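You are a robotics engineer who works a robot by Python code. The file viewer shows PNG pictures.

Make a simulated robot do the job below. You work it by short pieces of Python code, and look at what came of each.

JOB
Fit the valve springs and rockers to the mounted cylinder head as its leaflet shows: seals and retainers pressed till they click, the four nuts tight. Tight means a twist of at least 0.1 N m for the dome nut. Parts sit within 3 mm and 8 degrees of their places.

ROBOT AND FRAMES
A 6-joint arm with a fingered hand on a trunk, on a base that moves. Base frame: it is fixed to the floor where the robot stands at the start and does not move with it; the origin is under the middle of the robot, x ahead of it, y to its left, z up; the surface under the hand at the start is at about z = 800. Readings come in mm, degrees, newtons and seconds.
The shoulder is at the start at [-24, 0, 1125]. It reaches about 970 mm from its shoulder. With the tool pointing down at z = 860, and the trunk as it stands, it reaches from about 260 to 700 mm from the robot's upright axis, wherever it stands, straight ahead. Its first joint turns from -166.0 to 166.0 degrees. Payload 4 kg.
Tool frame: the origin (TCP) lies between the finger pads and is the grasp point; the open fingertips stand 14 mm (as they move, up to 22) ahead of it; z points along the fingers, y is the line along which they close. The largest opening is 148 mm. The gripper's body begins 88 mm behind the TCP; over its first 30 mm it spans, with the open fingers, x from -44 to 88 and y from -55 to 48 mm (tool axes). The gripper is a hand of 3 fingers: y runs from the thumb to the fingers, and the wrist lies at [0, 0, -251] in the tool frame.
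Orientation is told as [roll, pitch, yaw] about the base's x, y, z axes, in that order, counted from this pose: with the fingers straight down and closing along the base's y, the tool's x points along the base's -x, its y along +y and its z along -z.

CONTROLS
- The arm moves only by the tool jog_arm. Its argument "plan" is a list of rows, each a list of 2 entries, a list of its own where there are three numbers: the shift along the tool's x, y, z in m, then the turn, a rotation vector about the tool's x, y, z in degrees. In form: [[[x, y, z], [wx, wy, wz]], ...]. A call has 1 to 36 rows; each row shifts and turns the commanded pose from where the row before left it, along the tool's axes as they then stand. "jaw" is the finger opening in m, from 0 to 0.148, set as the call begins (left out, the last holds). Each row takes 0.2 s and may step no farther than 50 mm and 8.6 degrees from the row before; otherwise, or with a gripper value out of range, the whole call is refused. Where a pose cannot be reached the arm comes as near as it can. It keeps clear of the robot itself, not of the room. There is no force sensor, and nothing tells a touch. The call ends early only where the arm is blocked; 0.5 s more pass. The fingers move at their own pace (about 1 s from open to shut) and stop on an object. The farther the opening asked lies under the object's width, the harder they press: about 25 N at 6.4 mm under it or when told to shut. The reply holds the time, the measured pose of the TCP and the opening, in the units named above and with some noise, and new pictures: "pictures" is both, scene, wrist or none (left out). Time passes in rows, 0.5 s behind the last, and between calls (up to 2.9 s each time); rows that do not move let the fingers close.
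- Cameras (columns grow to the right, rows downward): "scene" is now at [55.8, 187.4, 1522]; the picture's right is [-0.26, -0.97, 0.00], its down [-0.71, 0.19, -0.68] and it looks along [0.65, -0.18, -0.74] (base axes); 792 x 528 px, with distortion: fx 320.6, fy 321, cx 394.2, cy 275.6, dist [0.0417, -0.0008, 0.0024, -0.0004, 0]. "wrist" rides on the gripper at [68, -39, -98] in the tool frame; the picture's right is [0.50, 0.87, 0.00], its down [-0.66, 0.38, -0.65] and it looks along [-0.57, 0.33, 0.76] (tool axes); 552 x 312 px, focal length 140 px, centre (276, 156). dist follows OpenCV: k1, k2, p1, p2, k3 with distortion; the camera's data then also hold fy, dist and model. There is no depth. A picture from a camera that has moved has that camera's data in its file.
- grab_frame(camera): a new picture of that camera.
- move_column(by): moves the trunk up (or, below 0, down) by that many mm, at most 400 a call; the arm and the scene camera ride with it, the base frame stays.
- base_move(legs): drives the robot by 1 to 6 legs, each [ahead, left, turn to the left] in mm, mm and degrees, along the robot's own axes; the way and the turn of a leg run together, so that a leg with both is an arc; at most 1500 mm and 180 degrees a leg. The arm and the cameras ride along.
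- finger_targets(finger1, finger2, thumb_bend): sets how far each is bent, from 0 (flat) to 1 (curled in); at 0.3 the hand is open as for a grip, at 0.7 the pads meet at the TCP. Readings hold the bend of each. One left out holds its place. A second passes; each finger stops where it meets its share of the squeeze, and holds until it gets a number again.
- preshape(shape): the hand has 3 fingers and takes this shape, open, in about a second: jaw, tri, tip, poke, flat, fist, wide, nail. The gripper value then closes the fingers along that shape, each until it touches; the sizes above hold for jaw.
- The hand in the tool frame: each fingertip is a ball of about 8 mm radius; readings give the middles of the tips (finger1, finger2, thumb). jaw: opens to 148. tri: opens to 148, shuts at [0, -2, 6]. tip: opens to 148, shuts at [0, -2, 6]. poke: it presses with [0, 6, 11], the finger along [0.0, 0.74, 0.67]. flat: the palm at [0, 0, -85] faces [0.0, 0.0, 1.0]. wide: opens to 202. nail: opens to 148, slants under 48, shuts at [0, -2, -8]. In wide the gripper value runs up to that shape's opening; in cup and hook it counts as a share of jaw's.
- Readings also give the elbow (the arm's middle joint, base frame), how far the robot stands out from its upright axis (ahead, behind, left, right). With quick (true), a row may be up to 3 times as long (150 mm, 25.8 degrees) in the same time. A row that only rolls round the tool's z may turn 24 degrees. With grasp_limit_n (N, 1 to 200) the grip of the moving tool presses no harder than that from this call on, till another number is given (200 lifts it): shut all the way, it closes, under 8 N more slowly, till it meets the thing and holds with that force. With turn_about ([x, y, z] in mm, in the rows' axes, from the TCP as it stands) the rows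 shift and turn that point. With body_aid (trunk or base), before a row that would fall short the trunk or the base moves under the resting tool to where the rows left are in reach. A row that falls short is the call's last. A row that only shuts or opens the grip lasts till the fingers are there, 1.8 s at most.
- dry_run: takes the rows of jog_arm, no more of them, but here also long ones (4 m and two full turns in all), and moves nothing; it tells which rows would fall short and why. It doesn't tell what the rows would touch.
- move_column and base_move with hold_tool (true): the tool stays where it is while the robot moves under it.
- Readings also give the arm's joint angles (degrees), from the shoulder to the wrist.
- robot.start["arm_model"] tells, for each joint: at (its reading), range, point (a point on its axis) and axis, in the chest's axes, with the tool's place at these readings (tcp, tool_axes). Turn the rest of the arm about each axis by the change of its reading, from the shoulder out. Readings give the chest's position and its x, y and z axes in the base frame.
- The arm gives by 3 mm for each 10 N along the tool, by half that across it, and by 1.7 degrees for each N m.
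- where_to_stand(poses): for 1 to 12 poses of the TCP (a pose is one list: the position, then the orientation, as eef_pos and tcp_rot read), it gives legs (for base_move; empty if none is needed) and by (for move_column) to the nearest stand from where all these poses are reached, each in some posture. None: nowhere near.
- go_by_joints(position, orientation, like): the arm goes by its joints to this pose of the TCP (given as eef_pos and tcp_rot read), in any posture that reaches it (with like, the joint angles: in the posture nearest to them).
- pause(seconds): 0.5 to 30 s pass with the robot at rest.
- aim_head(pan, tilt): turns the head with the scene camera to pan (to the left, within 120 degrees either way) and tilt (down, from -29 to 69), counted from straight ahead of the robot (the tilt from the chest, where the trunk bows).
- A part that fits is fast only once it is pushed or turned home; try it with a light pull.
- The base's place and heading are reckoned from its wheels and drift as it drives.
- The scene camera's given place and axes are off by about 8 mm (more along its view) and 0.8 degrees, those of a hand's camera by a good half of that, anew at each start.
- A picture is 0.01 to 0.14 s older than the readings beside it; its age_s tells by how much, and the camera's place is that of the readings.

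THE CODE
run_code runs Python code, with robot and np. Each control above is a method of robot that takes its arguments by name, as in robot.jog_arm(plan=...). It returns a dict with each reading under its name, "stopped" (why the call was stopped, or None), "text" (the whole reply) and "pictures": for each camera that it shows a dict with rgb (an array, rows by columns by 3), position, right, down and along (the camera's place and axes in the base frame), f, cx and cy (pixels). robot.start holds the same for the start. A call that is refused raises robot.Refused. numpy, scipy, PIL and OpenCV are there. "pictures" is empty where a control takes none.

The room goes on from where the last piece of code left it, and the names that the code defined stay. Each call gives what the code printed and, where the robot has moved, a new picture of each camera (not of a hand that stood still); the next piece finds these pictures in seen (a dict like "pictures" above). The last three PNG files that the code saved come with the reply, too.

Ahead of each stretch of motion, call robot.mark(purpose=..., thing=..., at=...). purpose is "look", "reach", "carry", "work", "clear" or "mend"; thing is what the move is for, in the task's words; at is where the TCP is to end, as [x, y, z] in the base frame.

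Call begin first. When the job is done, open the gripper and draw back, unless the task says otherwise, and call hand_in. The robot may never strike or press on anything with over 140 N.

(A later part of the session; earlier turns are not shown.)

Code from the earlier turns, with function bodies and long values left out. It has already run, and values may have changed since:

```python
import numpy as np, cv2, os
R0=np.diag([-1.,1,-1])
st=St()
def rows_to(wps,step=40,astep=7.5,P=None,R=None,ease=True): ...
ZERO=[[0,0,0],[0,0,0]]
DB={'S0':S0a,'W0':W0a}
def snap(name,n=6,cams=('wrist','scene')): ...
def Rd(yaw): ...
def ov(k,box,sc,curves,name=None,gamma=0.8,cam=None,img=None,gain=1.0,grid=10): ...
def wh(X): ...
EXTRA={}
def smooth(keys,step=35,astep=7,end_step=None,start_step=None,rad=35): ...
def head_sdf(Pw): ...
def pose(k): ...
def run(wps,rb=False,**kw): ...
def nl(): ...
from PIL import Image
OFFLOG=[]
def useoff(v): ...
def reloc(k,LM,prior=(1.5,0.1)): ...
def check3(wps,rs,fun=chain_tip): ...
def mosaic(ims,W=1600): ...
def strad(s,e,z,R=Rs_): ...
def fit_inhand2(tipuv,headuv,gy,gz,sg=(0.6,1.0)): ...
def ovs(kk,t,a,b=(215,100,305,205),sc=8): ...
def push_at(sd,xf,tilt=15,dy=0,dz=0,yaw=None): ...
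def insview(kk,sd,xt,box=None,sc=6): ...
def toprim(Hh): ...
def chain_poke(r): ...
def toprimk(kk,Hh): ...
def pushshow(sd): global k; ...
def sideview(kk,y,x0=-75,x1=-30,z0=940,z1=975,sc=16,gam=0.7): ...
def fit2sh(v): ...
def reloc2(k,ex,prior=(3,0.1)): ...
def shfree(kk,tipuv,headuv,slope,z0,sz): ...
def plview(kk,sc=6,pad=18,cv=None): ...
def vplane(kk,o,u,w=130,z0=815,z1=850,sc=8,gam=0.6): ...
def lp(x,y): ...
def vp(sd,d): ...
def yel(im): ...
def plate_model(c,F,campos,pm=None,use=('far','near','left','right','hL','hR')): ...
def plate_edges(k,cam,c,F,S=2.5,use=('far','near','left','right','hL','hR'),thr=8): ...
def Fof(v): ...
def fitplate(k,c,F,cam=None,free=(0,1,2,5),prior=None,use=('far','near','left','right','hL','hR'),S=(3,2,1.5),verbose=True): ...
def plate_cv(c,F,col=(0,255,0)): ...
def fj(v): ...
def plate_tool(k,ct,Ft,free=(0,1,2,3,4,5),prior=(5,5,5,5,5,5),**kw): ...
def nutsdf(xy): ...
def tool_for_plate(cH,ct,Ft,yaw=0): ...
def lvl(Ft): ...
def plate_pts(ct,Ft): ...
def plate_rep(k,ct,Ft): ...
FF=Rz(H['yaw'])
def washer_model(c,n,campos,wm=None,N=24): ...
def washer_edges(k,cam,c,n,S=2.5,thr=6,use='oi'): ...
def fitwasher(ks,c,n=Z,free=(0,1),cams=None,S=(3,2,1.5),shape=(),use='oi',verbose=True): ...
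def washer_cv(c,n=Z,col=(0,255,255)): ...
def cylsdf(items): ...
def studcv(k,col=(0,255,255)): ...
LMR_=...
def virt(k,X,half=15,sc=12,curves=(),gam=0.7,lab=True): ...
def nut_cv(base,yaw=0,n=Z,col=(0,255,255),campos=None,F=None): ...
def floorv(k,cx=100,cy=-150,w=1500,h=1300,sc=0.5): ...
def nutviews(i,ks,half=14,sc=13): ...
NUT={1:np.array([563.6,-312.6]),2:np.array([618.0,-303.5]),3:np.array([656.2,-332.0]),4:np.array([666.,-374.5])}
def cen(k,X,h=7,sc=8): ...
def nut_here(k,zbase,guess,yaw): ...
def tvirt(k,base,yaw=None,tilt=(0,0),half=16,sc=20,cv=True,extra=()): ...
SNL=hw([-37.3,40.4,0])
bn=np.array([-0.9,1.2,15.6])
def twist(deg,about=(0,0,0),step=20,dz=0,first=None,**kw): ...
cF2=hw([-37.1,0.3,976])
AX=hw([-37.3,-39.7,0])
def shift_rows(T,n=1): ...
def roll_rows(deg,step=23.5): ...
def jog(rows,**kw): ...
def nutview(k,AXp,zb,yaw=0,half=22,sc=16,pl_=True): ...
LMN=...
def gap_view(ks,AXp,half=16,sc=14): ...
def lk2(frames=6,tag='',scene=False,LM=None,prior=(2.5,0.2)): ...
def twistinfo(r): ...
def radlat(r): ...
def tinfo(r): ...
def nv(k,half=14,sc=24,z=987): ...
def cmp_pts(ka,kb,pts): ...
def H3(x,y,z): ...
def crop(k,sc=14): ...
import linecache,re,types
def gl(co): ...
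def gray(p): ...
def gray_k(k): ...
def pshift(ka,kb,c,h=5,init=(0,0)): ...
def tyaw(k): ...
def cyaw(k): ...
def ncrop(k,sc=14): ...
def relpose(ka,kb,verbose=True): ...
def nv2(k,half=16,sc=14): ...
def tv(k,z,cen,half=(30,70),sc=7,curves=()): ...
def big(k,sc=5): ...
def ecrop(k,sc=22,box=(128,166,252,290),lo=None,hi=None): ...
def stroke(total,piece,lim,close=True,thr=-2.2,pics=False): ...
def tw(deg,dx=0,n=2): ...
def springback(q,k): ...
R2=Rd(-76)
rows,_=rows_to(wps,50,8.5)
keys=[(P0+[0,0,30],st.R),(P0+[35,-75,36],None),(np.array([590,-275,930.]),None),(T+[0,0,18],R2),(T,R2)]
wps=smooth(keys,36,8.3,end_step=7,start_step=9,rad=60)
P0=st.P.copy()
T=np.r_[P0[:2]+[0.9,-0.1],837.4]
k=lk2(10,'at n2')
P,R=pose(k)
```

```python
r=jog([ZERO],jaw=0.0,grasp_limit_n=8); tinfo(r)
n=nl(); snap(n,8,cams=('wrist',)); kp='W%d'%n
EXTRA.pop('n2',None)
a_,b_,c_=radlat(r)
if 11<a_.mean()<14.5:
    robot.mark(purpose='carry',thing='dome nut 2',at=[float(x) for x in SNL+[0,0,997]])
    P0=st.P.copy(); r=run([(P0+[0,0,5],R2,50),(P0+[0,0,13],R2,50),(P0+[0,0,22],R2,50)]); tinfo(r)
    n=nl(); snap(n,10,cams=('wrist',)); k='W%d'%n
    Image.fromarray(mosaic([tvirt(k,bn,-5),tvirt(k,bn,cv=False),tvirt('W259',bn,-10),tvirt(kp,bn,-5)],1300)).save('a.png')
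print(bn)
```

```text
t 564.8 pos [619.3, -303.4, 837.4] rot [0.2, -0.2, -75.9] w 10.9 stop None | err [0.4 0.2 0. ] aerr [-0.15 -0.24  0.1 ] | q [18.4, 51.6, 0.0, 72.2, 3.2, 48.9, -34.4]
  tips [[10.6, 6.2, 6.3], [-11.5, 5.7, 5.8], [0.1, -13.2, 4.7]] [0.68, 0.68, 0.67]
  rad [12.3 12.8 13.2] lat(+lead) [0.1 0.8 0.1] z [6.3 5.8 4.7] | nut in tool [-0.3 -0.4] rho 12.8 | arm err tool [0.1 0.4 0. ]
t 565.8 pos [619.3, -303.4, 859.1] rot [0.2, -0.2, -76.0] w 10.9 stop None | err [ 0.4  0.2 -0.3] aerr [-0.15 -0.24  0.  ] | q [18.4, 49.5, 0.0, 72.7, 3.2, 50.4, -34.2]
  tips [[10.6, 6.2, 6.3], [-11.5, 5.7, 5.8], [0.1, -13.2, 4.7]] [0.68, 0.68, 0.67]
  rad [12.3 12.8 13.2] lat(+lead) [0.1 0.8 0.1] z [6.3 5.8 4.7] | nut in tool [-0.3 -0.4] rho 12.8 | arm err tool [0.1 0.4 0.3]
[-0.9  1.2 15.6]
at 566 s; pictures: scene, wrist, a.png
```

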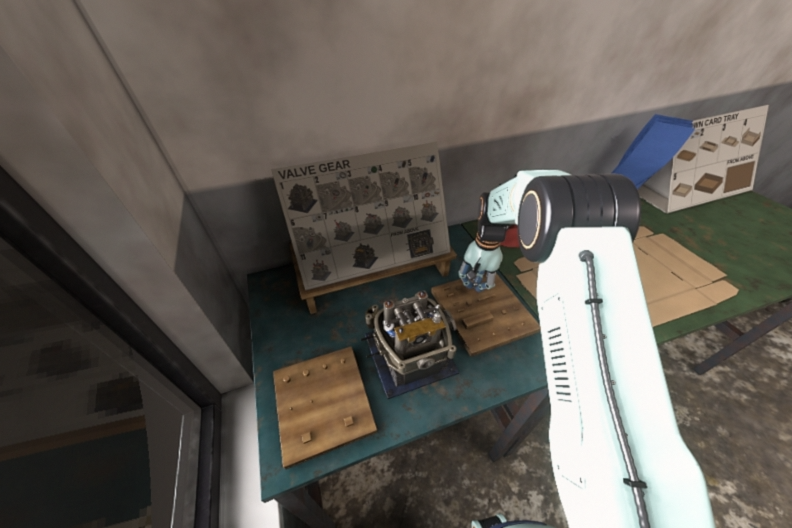

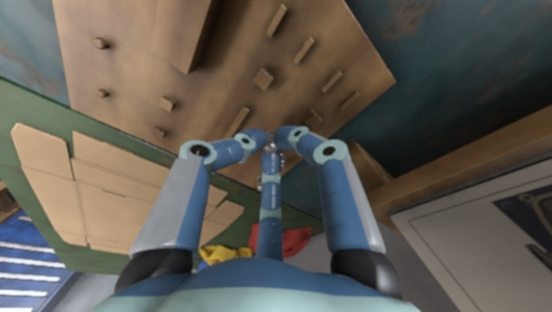

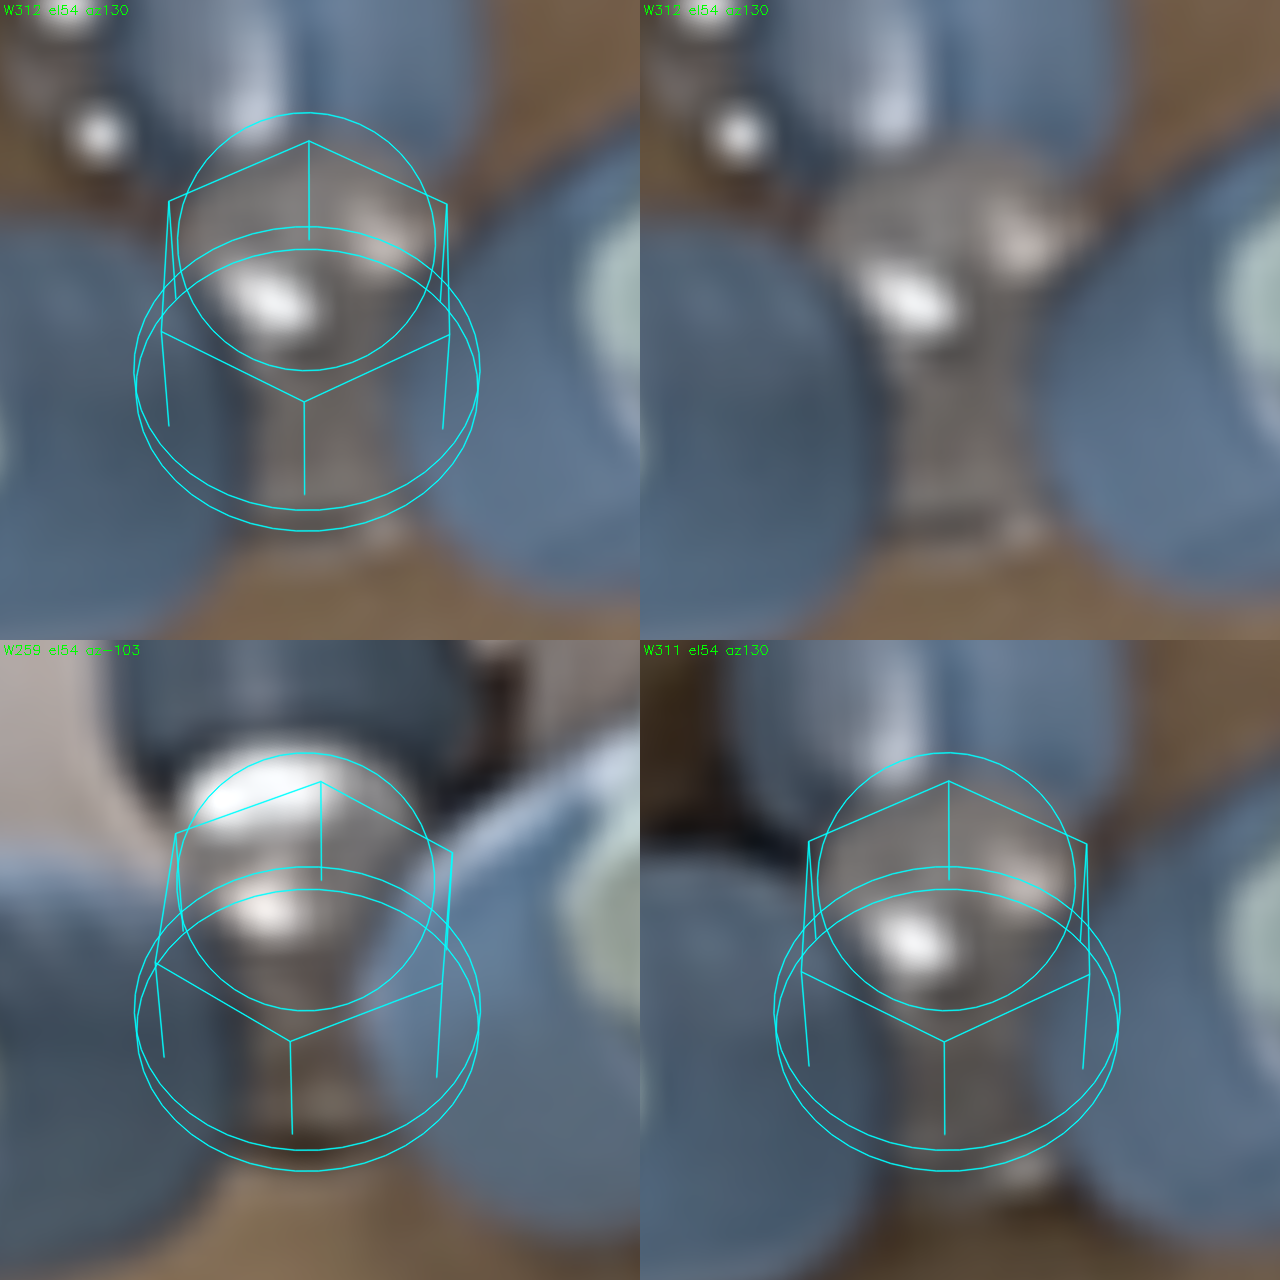

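```python
EXTRA_keys=list(EXTRA); print(EXTRA['plateH'] if not callable(EXTRA['plateH']) else 'fn')
bn=np.array([-0.3,-0.2,16.3]); AX1=AX.copy(); AX=H3(-37.5,40.2,0)
Rs=Rd(78); useoff([1.3,-1.0,2.7])
T=AX+[0,0,988]-Rs@bn; print(T)
keys=[(np.array([600,-280,930.]),None),(np.array([535,-190,1032.]),None),(T+[8,-20,24],None),(T+[0,0,8],Rs),(T,Rs)]
wps=smooth(keys,32,8.3,end_step=5,start_step=12,rad=60)
check3(wps[:-1],(13,)*3)
print([round(min(float(v[0]) for v in head_sdf((w[0]+w[1]@bn)[None]).values()),0) for w in wps])
print('to nut 1 top',[round(float(np.linalg.norm(w[0]+w[1]@bn-(AX1+[0,0,990]))),0) for w in wps])
print('yaw',[round(float(np.degrees(np.arctan2((w[1]@R0.T)[1,0],(w[1]@R0.T)[0,0])))) for w in wps])
robot.mark(purpose='carry',thing='dome nut 2',at=[float(x) for x in T-[0,0,8]])
r=run(wps,hold=1); tinfo(r)
k=lk2(10,'n2 over stud',LM=LMN); P,R=pose(k); print('nut base H',wh((P+R@bn)[None]))
Image.fromarray(mosaic([tvirt(k,bn,25,half=20,sc=18,extra=studcv(k,(0,255,0))),tvirt(k,bn,cv=False,half=20,sc=18)])).save('a.png')
Image.fromarray(ov(k,(150,20,420,230),5.5,plate_cv(cF2,FF)+studcv(k),grid=10,gamma=0.7)).save('b.png')
```

```text
fn
[ 450.77  -32.03 1004.3 ]
rows 20 min clear (15.7, 'stud', 'f1l2') at row 19
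[36.0, 56.0, 74.0, 92.0, 107.0, 98.0, 90.0, 87.0, 88.0, 82.0, 68.0, 56.0, 47.0, 42.0, 42.0, 40.0, 38.0, 32.0, 19.0, 12.0, 6.0]
to nut 1 top [279.0, 262.0, 246.0, 228.0, 210.0, 191.0, 173.0, 155.0, 138.0, 121.0, 103.0, 86.0, 68.0, 52.0, 40.0, 39.0, 48.0, 63.0, 74.0, 80.0, 80.0]
yaw [-70, -62, -54, -46, -38, -30, -21, -13, -5, 3, 11, 19, 28, 36, 44, 52, 60, 68, 75, 78, 78]
t 570.5 pos [450.1, -31.0, 1003.4] rot [-0.3, -0.2, 78.0] w 11.0 stop None | err [-0.67  1.03 -0.9 ] aerr [ 0.13 -0.34 -0.  ] | q [-10.4, 11.2, 0.0, 115.5, -1.8, 45.5, -156.3]
  tips [[10.6, 6.2, 6.3], [-11.5, 5.7, 5.8], [0.1, -13.2, 4.7]] [0.68, 0.68, 0.67]
  rad [12.3 12.8 13.2] lat(+lead) [0.1 0.8 0.1] z [6.3 5.8 4.7] | nut in tool [-0.3 -0.4] rho 12.8 | arm err tool [-0.9  0.9  0.9]
  loc W313 [-0.73 -1.05  0.29  0.02  0.   -0.06] n {'rim': 1, 'leaf': 11} med 0.11 sd [0.82 0.55 0.75]
  true [ 450.63  -32.17 1004.76] true-cmd [-0.14 -0.14  0.46] raw [ 1.16 -1.14  3.16]
  TCP H [ -37.93   39.84 1004.76] n2 over stud
nut base H [[-37.53  40.13 988.46]]
at 570 s; pictures: scene, wrist, a.png, b.png
```

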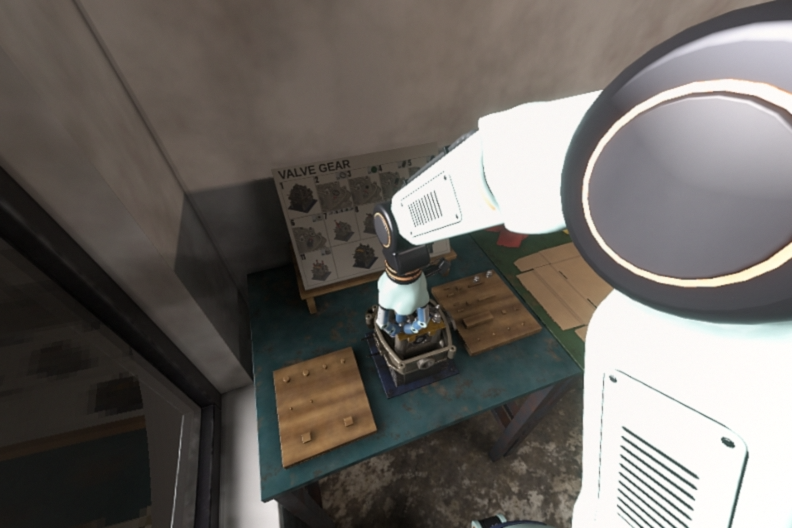

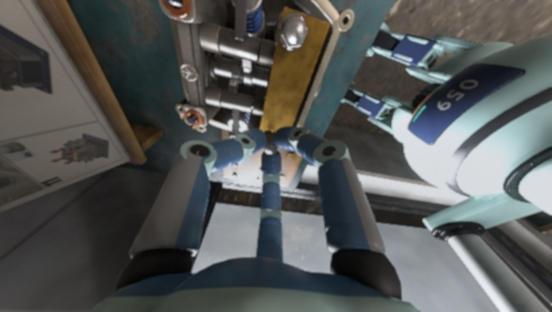

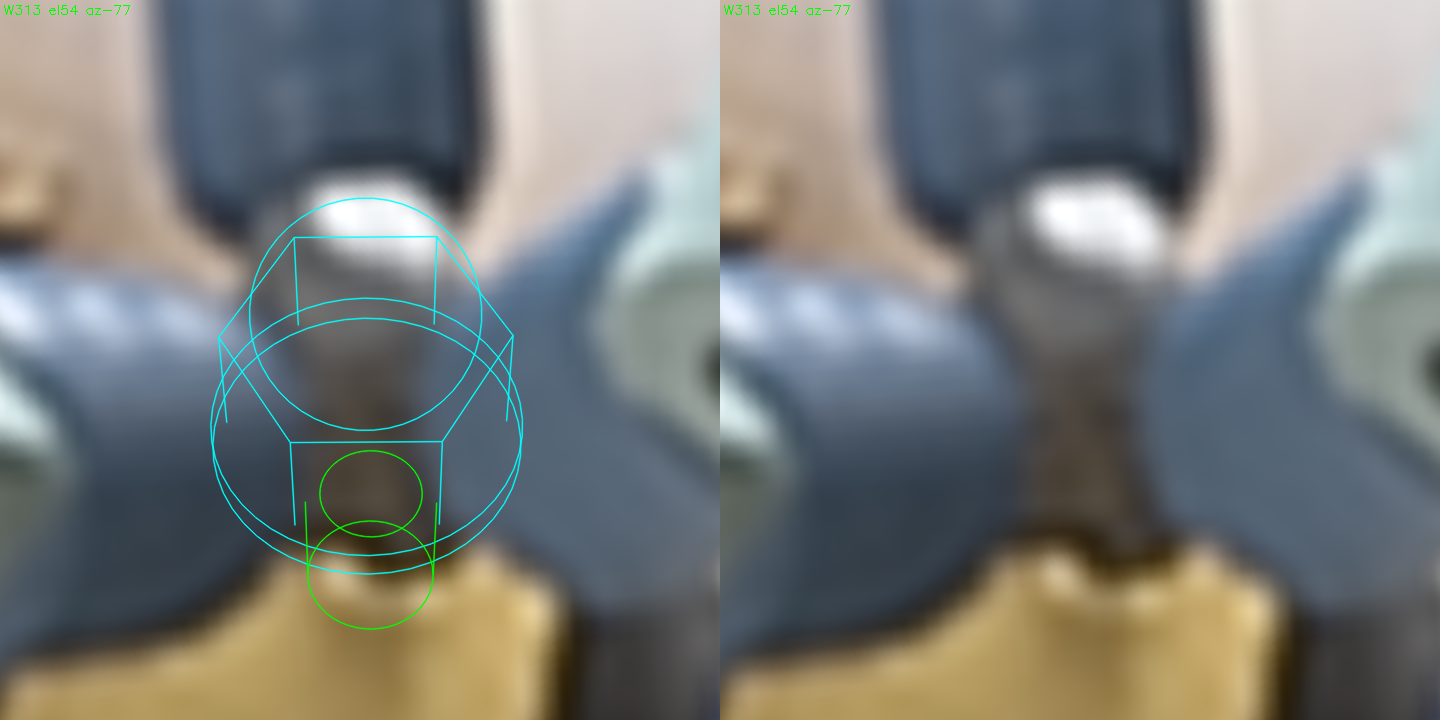

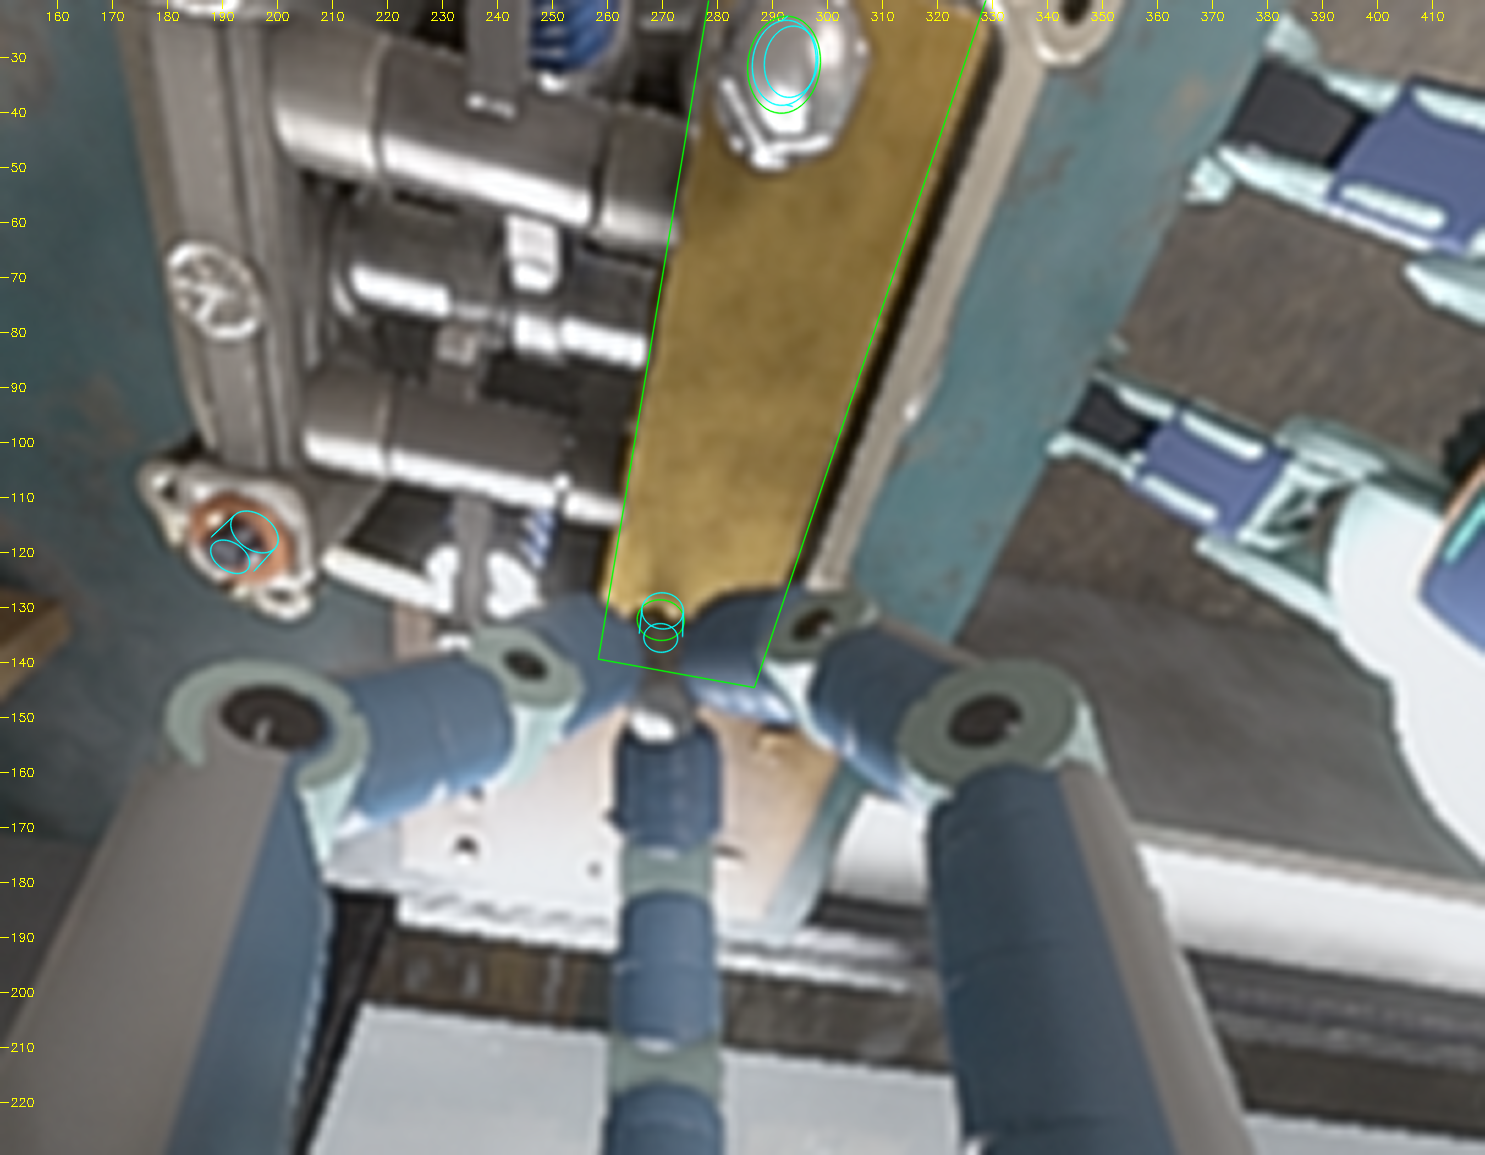

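```python
P0=st.P.copy()
r=run([(P0+[0.4,0,-3.5],Rs,50),(P0+[0.4,0,-6.5],Rs,50),(P0+[0.4,0,-9],Rs,50)],hold=1); tinfo(r)
k0=lk2(8,'n2 on stud',LM=LMN); P,R=pose(k0); print('nut base H',wh((P+R@bn)[None]))
robot.mark(purpose='work',thing='dome nut 2',at=[float(x) for x in st.P])
r=jog(roll_rows(160,18),grasp_limit_n=10); tinfo(r)
k=lk2(8,'n2 160',LM=LMN); P,R=pose(k); print('nut base H',wh((P+R@bn)[None]))
Image.fromarray(mosaic([tvirt(kk,bn,25,half=20,sc=18,extra=studcv(kk,(0,255,0))) for kk in (k0,k)])).save('a.png')
```

```text
t 571.3 pos [450.7, -32.1, 997.4] rot [-0.5, -0.4, 78.0] w 11.0 stop None | err [-0.47 -0.07  2.1 ] aerr [ 0.29 -0.57 -0.  ] | q [-10.5, 11.9, 0.0, 115.6, -1.8, 44.5, -156.2]
  tips [[10.6, 6.2, 6.3], [-9.4, 5.5, 5.3], [0.1, -13.2, 4.7]] [0.67, 0.68, 0.67]
  rad [12.3 10.9 13.2] lat(+lead) [ 0.1 -0.1  0.1] z [6.3 5.3 4.7] | nut in tool [ 0.8 -1.1] rho 12.2 | arm err tool [ 0.2  0.4 -2.1]
  loc W314 [ 0.96 -0.25  1.78  0.06 -0.08 -0.05] n {'rim': 1, 'leaf': 11} med 0.1 sd [0.81 0.55 0.74]
  true [452.3  -31.69 999.  ] true-cmd [1.14 0.34 3.7 ] raw [ 2.44 -0.66  6.4 ]
  TCP H [-36.22  40.18 999.  ] n2 on stud
nut base H [[-35.79  40.46 982.71]]
t 573.6 pos [451.5, -32.4, 997.8] rot [0.5, -0.3, -81.7] w 11.8 stop None | err [ 0.33 -0.37  2.5 ] aerr [-0.23 -0.54  0.3 ] | q [-10.6, 11.9, 0.0, 115.7, -2.4, 44.4, 4.0]
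  tips [[10.8, 5.6, 4.6], [-10.6, 6.9, 5.3], [-0.2, -12.6, 4.9]] [0.68, 0.68, 0.67]
  rad [12.2 12.6 12.6] lat(+lead) [-0.6 -0.7 -0.2] z [4.6 5.3 4.9] | nut in tool [-0.3 -0.1] rho 12.5 | arm err tool [-0.4  0.3 -2.5]
  loc W315 [ 0.52 -0.95 -0.43 -0.06  0.13  0.28] n {'rim': 1, 'table': 130, 'leaf': 37} med 0.21 sd [0.23 0.18 0.2 ]
  true [450.68 -31.58 997.82] true-cmd [-0.48  0.45  2.52] raw [ 0.82 -0.55  5.22]
  TCP H [-37.82  40.43 997.82] n2 160
nut base H [[-37.91  40.05 981.53]]
at 574 s; pictures: scene, wrist, a.png
```

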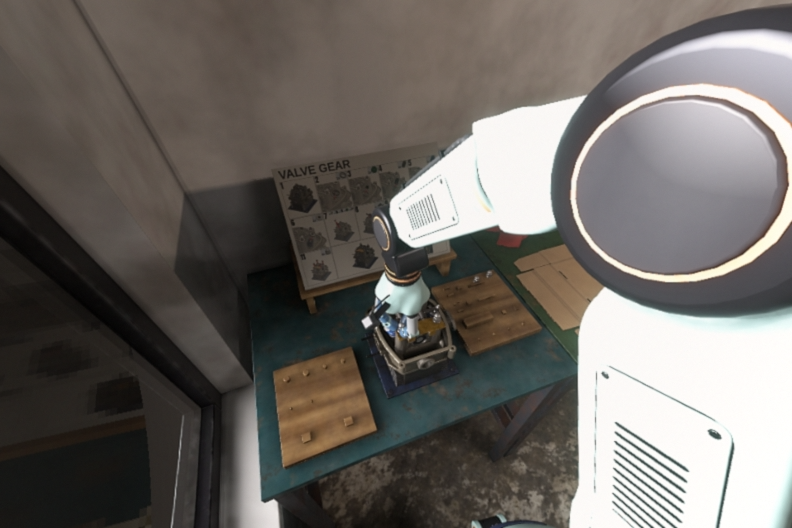

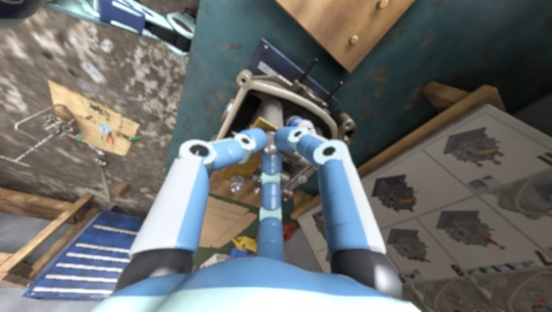

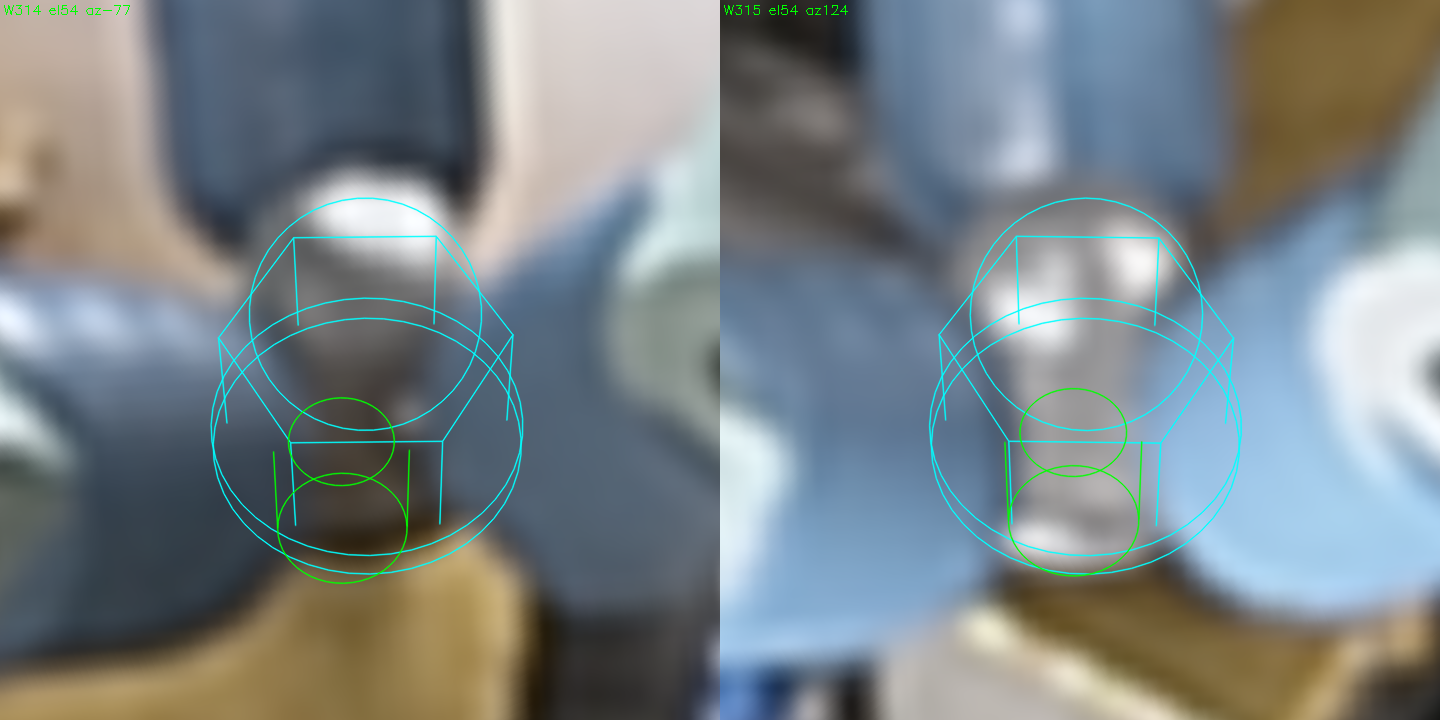

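```python
r=jog(shift_rows(st.P+[0,0,-1.0])+roll_rows(160,21)); tinfo(r)
n=nl(); snap(n,8,cams=('wrist',)); ka='W%d'%n
P0=st.P.copy()
r=jog(shift_rows(P0+[0,0,7.0],2)+[ZERO]); tinfo(r)
n=nl(); snap(n,8,cams=('wrist',)); kb='W%d'%n
q=relpose(ka,kb)
Image.fromarray(np.vstack([np.hstack([ncrop(ka),ncrop(kb)])])).save('a.png')
```

```text
t 575.7 pos [450.0, -31.9, 996.7] rot [-0.3, 0.1, 118.3] w 11.9 stop None | err [-1.17  0.13  2.4 ] aerr [ 0.05 -0.31  0.3 ] | q [-10.5, 12.2, 0.0, 115.6, -2.1, 44.5, 163.6]
  tips [[10.8, 5.6, 4.6], [-10.0, 5.6, 5.2], [-0.2, -12.6, 4.9]] [0.68, 0.68, 0.67]
  rad [12.2 11.5 12.6] lat(+lead) [-0.6  0.2 -0.2] z [4.6 5.2 4.9] | nut in tool [ 0.4 -0.5] rho 12.1 | arm err tool [-0.7  1.  -2.4]
t 576.4 pos [449.3, -31.7, 999.1] rot [-0.1, 0.1, 118.3] w 11.4 stop None | err [-1.87  0.33 -2.2 ] aerr [-0.04 -0.14  0.3 ] | q [-10.6, 11.8, 0.0, 115.6, -2.1, 45.0, 163.8]
  tips [[11.7, 6.2, 5.6], [-10.0, 5.6, 5.2], [-0.4, -13.1, 4.8]] [0.67, 0.69, 0.66]
  rad [13.2 11.5 13.1] lat(+lead) [-0.5  0.2 -0.4] z [5.6 5.2 4.8] | nut in tool [ 1.  -0.6] rho 12.6 | arm err tool [-1.2  1.5  2.2]
W316 -> W317 n 207 rot [ 0.02  0.22 -0.55] sd [0.01 0.01 0.01] cam shift [-0.61 -0.45  1.76] med 0.08
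at 576 s; pictures: scene, wrist, a.png
```

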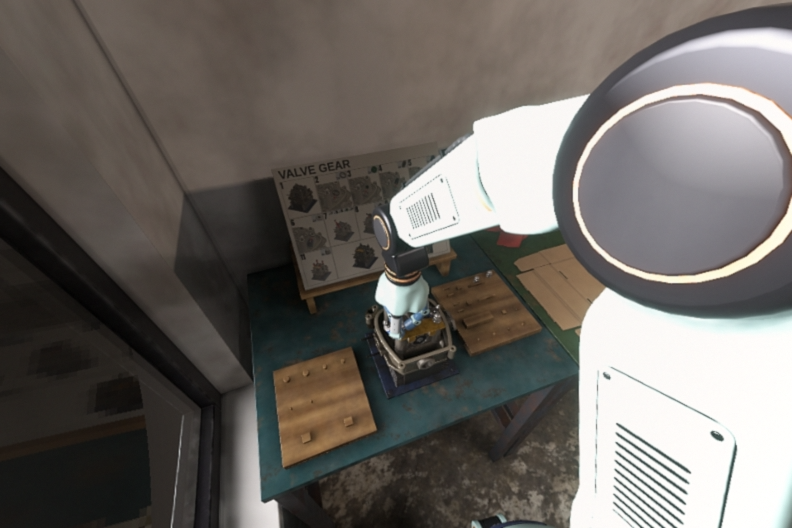

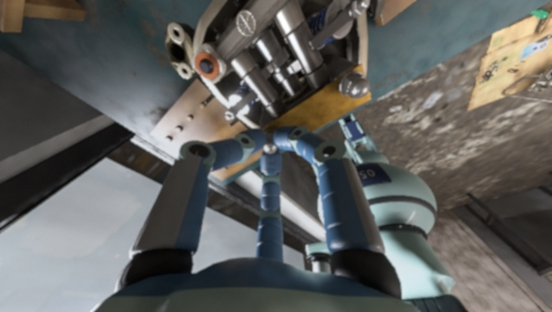

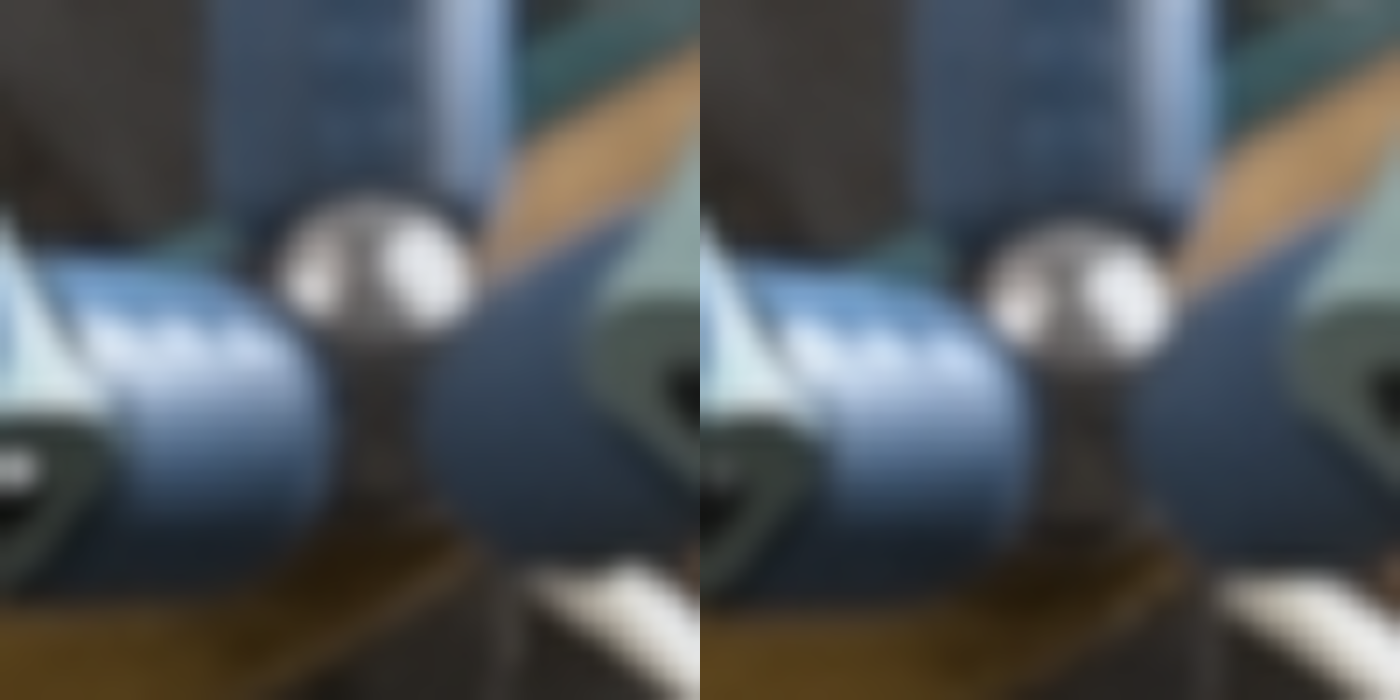

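```python
def back(z,deg=300,xy=None):
    return jog([ZERO]+shift_rows(np.r_[(AX[:2] if xy is None else xy),z])+roll_rows(-deg),jaw=0.026)
def fwd(deg=300,lim=12):
    r=jog([ZERO]+roll_rows(deg),jaw=0.0,grasp_limit_n=lim) if False else jog([ZERO,ZERO]+roll_rows(deg),jaw=0.0,grasp_limit_n=lim); tinfo(r); return r
def okgrip(r):
    a,b,c=radlat(r); return (not r['stopped']) and 11<a.mean()<13.8 and np.abs(b[:2]).max()<2.6
robot.mark(purpose='work',thing='dome nut 2',at=[float(x) for x in AX+[0,0,993]])
r=back(996.0)
k=lk2(8,'n2 open',LM=LMN)
Image.fromarray(nutview(k,AX,981,28)).save('a.png')
r=fwd()
if okgrip(r):
    r=back(995.0); r=fwd()
    if okgrip(r):
        r=back(994.0); r=fwd()
k=lk2(8,'n2 after stroke 4',LM=LMN)
Image.fromarray(nutview(k,AX,978,28)).save('b.png')
```

```text
t 580.5 pos [449.6, -32.5, 996.4] rot [-0.1, 0.0, 58.2] w 27.0 stop None | err [-1.43 -0.73  0.4 ] aerr [-0.05 -0.08  0.2 ] | q [-10.5, 12.1, 0.0, 115.7, -2.1, 44.8, -136.2]
  tips [[17.6, 9.8, 5.7], [-18.0, 9.5, 5.5], [-0.4, -21.1, 6.1]] [0.63, 0.63, 0.63]
  loc W318 [ 0.18 -1.95  0.53  0.2  -0.01 -0.08] n {'table': 12, 'leaf': 22} med 0.19 sd [0.73 0.45 0.39]
  true [450.47 -32.98 996.95] true-cmd [-0.56 -1.21  0.95] raw [ 0.74 -2.21  3.65]
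  TCP H [-38.16  39.04 996.95] n2 open
t 584.6 pos [450.9, -32.5, 994.4] rot [-0.2, 0.3, 117.9] w 11.6 stop None | err [-0.13 -0.73 -1.6 ] aerr [-0.17 -0.32 -0.1 ] | q [-10.5, 12.3, 0.0, 115.8, -2.3, 44.2, 164.3]
  tips [[9.5, 6.1, 6.3], [-10.5, 7.0, 5.3], [0.3, -13.4, 5.3]] [0.68, 0.68, 0.66]
  rad [11.3 12.6 13.4] lat(+lead) [ 0.5 -0.8  0.3] z [6.3 5.3 5.3] | nut in tool [-0.8 -0.9] rho 12.5 | arm err tool [0.6 0.5 1.6]
t 588.6 pos [450.6, -30.2, 994.4] rot [0.0, -0.2, 58.4] w 26.3 stop None | err [-0.43  1.57 -0.6 ] aerr [ 0.17 -0.11  0.4 ] | q [-10.4, 12.4, 0.0, 115.6, -1.7, 44.4, -136.7]
  tips [[17.3, 9.8, 6.1], [-17.8, 11.3, 6.0], [-0.4, -20.5, 5.4]] [0.63, 0.63, 0.62]
t 592.9 pos [450.9, -32.2, 992.7] rot [-0.1, 0.2, 117.8] w 8.1 stop None | err [-0.13 -0.43 -2.3 ] aerr [-0.13 -0.18 -0.2 ] | q [-10.6, 12.4, 0.0, 115.8, -2.3, 44.3, 164.4]
  tips [[11.6, 5.6, 6.6], [-10.1, 6.0, 5.7], [-0.3, -12.9, 5.7]] [0.67, 0.68, 0.67]
  rad [12.8 11.7 12.9] lat(+lead) [-1.  -0.1 -0.3] z [6.6 5.7 5.7] | nut in tool [ 0.6 -0.4] rho 12.5 | arm err tool [0.3 0.3 2.3]
t 597.1 pos [450.7, -32.0, 992.6] rot [-0.1, 0.0, 58.1] w 26.6 stop None | err [-0.33 -0.23 -1.4 ] aerr [-0.05 -0.08  0.1 ] | q [-10.5, 12.5, 0.0, 115.7, -2.1, 44.3, -136.1]
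  tips [[18.3, 10.4, 6.4], [-18.2, 10.5, 6.4], [0.1, -20.3, 5.8]] [0.63, 0.63, 0.63]
t 601.4 pos [451.2, -32.1, 992.4] rot [0.1, 0.0, 117.9] w 8.5 stop None | err [ 0.17 -0.33 -1.6 ] aerr [-0.05  0.09 -0.1 ] | q [-10.4, 12.6, 0.0, 115.7, -2.0, 44.2, 164.0]
  tips [[11.1, 5.3, 6.2], [-9.9, 7.5, 5.0], [0.2, -11.8, 6.1]] [0.68, 0.68, 0.68]
  rad [12.3 12.3 11.8] lat(+lead) [-1.  -1.5  0.2] z [6.2 5.  6.1] | nut in tool [-0.   0.4] rho 12.2 | arm err tool [ 0.4 -0.   1.6]
  loc W319 [-1.66 -0.88 -0.07  0.19 -0.12  0.47] n {'rim': 1, 'table': 24} med 0.5 sd [0.48 0.56 0.32]
  true [452.21 -31.94 992.68] true-cmd [ 1.18 -0.16 -1.32] raw [ 2.48 -1.16  1.38]
  TCP H [-36.34  39.94 992.68] n2 after stroke 4
at 601 s; pictures: scene, wrist, a.png, b.png
```

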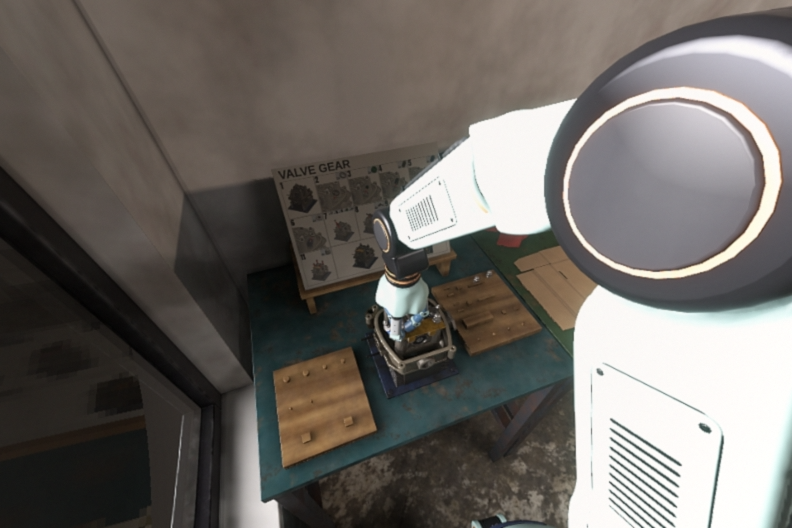

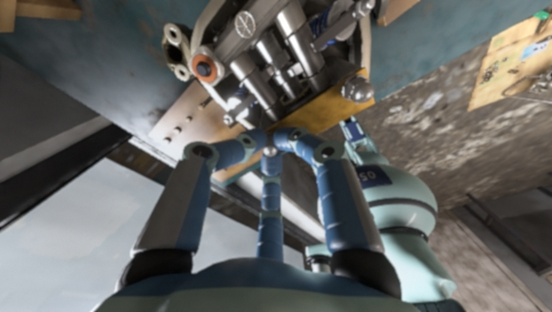

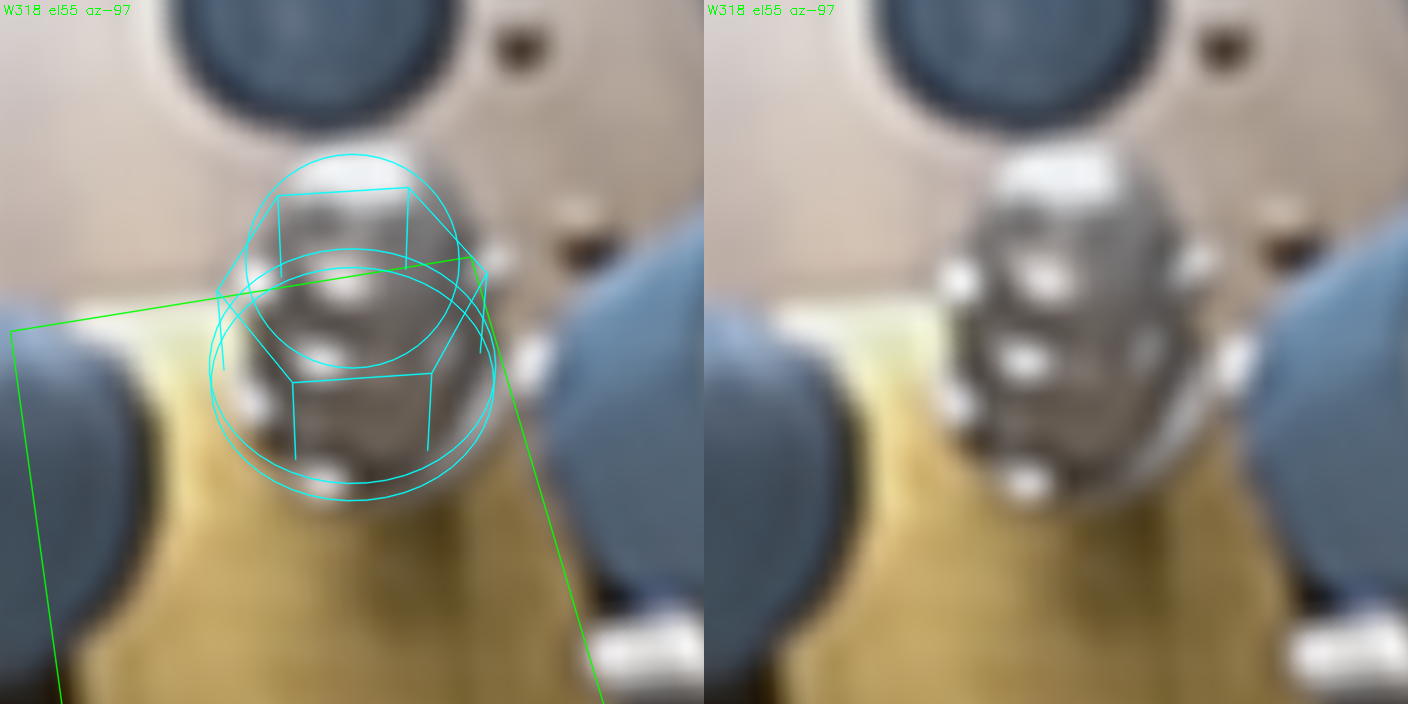

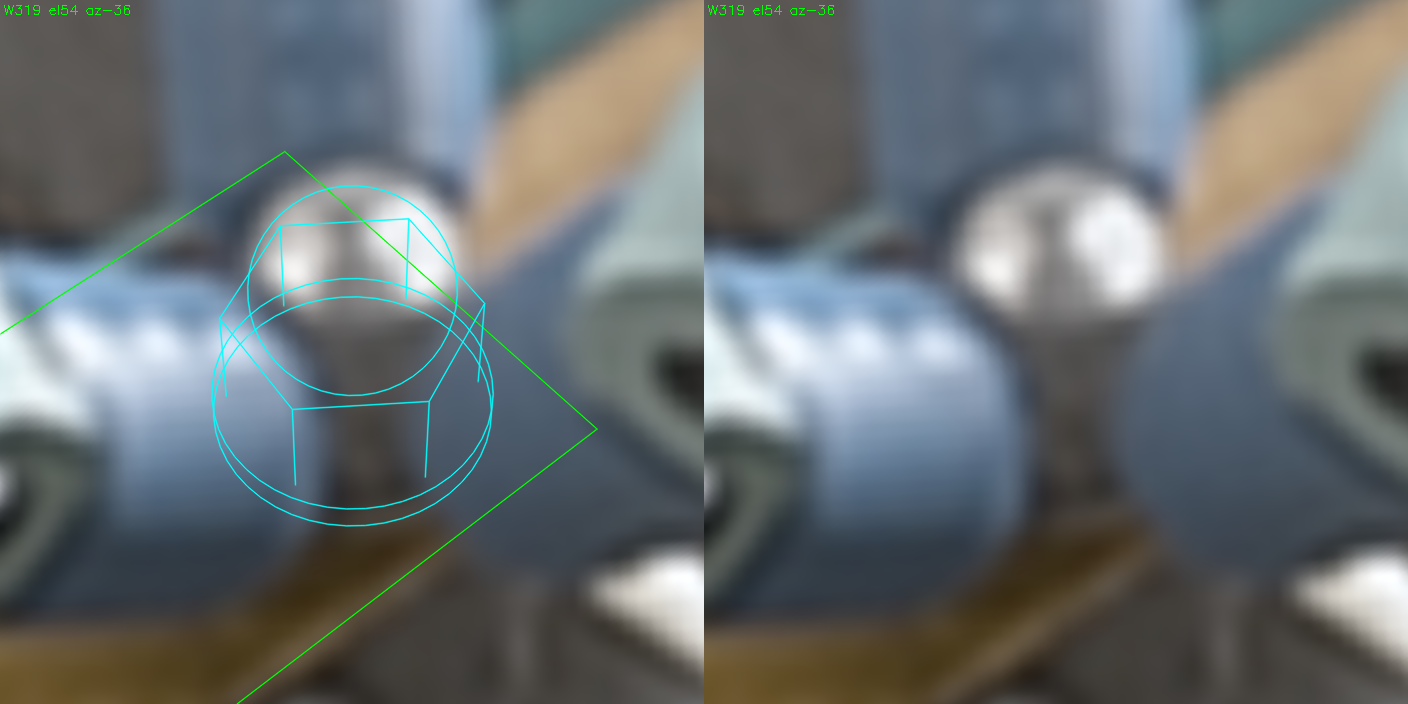

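```python
r=back(993.2)
k0=lk2(12,'n2 open',LM=LMN)
def stroke(total,pieces,lim,thr=-1.9):
    done=0; first=True
    for d in pieces:
        d=min(d,total-done)
        if d<=0: break
        r=jog(([ZERO,ZERO] if first else [])+roll_rows(d),**(dict(jaw=0.0,grasp_limit_n=lim) if first else {})); first=False; done+=d; tinfo(r)
        a,b,c=radlat(r)
        if r['stopped'] or b[:2].mean()<thr or b[:2].mean()>3.5 or a.mean()<10: print('  -> stop after',done); break
    return done
done=stroke(300,[115,70,70,45],14)
k=lk2(8,'n2 stroke 5',LM=LMN)
Image.fromarray(np.vstack([nutview(k0,AX,978,28),nutview(k,AX,977,28)])).save('b.png')
```

```text
t 605.5 pos [450.4, -31.2, 992.3] rot [0.1, 0.1, 58.4] w 25.7 stop None | err [-0.63  0.57 -0.9 ] aerr [-0.03  0.14  0.4 ] | q [-10.5, 12.7, 0.0, 115.7, -2.1, 44.2, -136.4]
  tips [[17.9, 10.8, 6.1], [-18.5, 10.4, 6.3], [-0.5, -20.6, 6.1]] [0.63, 0.63, 0.63]
  loc W320 [ 0.63 -1.52  0.43  0.18 -0.03 -0.15] n {'table': 10, 'leaf': 22} med 0.19 sd [0.73 0.44 0.38]
  true [451.65 -33.02 992.98] true-cmd [ 0.63 -1.25 -0.22] raw [ 1.93 -2.25  2.48]
  TCP H [-36.98  38.9  992.98] n2 open
t 607.9 pos [452.4, -31.9, 990.8] rot [0.0, -0.1, -57.3] w 12.0 stop None | err [ 1.37 -0.13 -2.4 ] aerr [-0.08 -0.05 -0.3 ] | q [-10.5, 12.7, 0.0, 115.7, -2.1, 44.0, -20.8]
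  tips [[9.8, 5.5, 5.0], [-10.8, 5.8, 5.6], [-0.6, -13.9, 5.9]] [0.68, 0.68, 0.66]
  rad [11.2 12.3 13.9] lat(+lead) [-0.1  0.4 -0.6] z [5.  5.6 5.9] | nut in tool [-0.6 -1.4] rho 12.5 | arm err tool [-0.9  1.1  2.4]
t 608.8 pos [452.1, -32.8, 990.9] rot [0.3, 0.0, -127.0] w 12.0 stop None | err [ 1.07 -1.03 -2.3 ] aerr [-0.18 -0.24 -0.  ] | q [-10.4, 12.6, 0.0, 115.9, -2.2, 43.7, 48.9]
  tips [[11.1, 6.0, 5.3], [-9.6, 7.2, 5.2], [0.0, -11.8, 4.9]] [0.68, 0.68, 0.67]
  rad [12.6 11.9 11.8] lat(+lead) [-0.4 -1.4 -0. ] z [5.3 5.2 4.9] | nut in tool [0.4 0.3] rho 12.1 | arm err tool [-0.2  1.5  2.3]
t 609.9 pos [450.6, -32.0, 991.7] rot [-0.1, 0.3, 163.0] w 11.7 stop None | err [-0.43 -0.23 -1.5 ] aerr [ 0.01 -0.32  0.  ] | q [-10.5, 12.5, 0.0, 116.1, -2.1, 43.7, 119.0]
  tips [[12.3, 5.1, 5.2], [-9.2, 7.0, 4.8], [-0.3, -12.9, 6.0]] [0.68, 0.69, 0.67]
  rad [13.2 11.5 12.9] lat(+lead) [-1.7 -1.5 -0.3] z [5.2 4.8 6. ] | nut in tool [ 1.  -0.4] rho 12.6 | arm err tool [-0.3  0.3  1.5]
t 610.8 pos [450.3, -31.1, 992.0] rot [0.1, 0.0, 118.3] w 11.5 stop None | err [-0.73  0.67 -1.2 ] aerr [-0.05  0.09  0.3 ] | q [-10.7, 12.6, 0.0, 115.7, -2.2, 44.3, 163.9]
  tips [[14.1, 3.4, 5.5], [-7.1, 9.0, 5.7], [-0.3, -12.9, 6.0]] [0.67, 0.69, 0.66]
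  rad [13.9 10.6 12.9] lat(+lead) [-4.1 -4.2 -0.3] z [5.5 5.7 6. ] | nut in tool [ 1.8 -0.2] rho 12.8 | arm err tool [-0.9  0.3  1.2]
  -> stop after 300
  loc W321 [ 0.24 -2.03  0.98  0.14 -0.24  0.07] n {'rim': 1, 'table': 27} med 0.62 sd [0.5  0.56 0.32]
  true [451.02 -30.83 992.42] true-cmd [-0.01  0.94 -0.78] raw [ 1.29 -0.06  1.92]
  TCP H [-37.43  41.14 992.42] n2 stroke 5
at 611 s; pictures: scene, wrist, b.png
```

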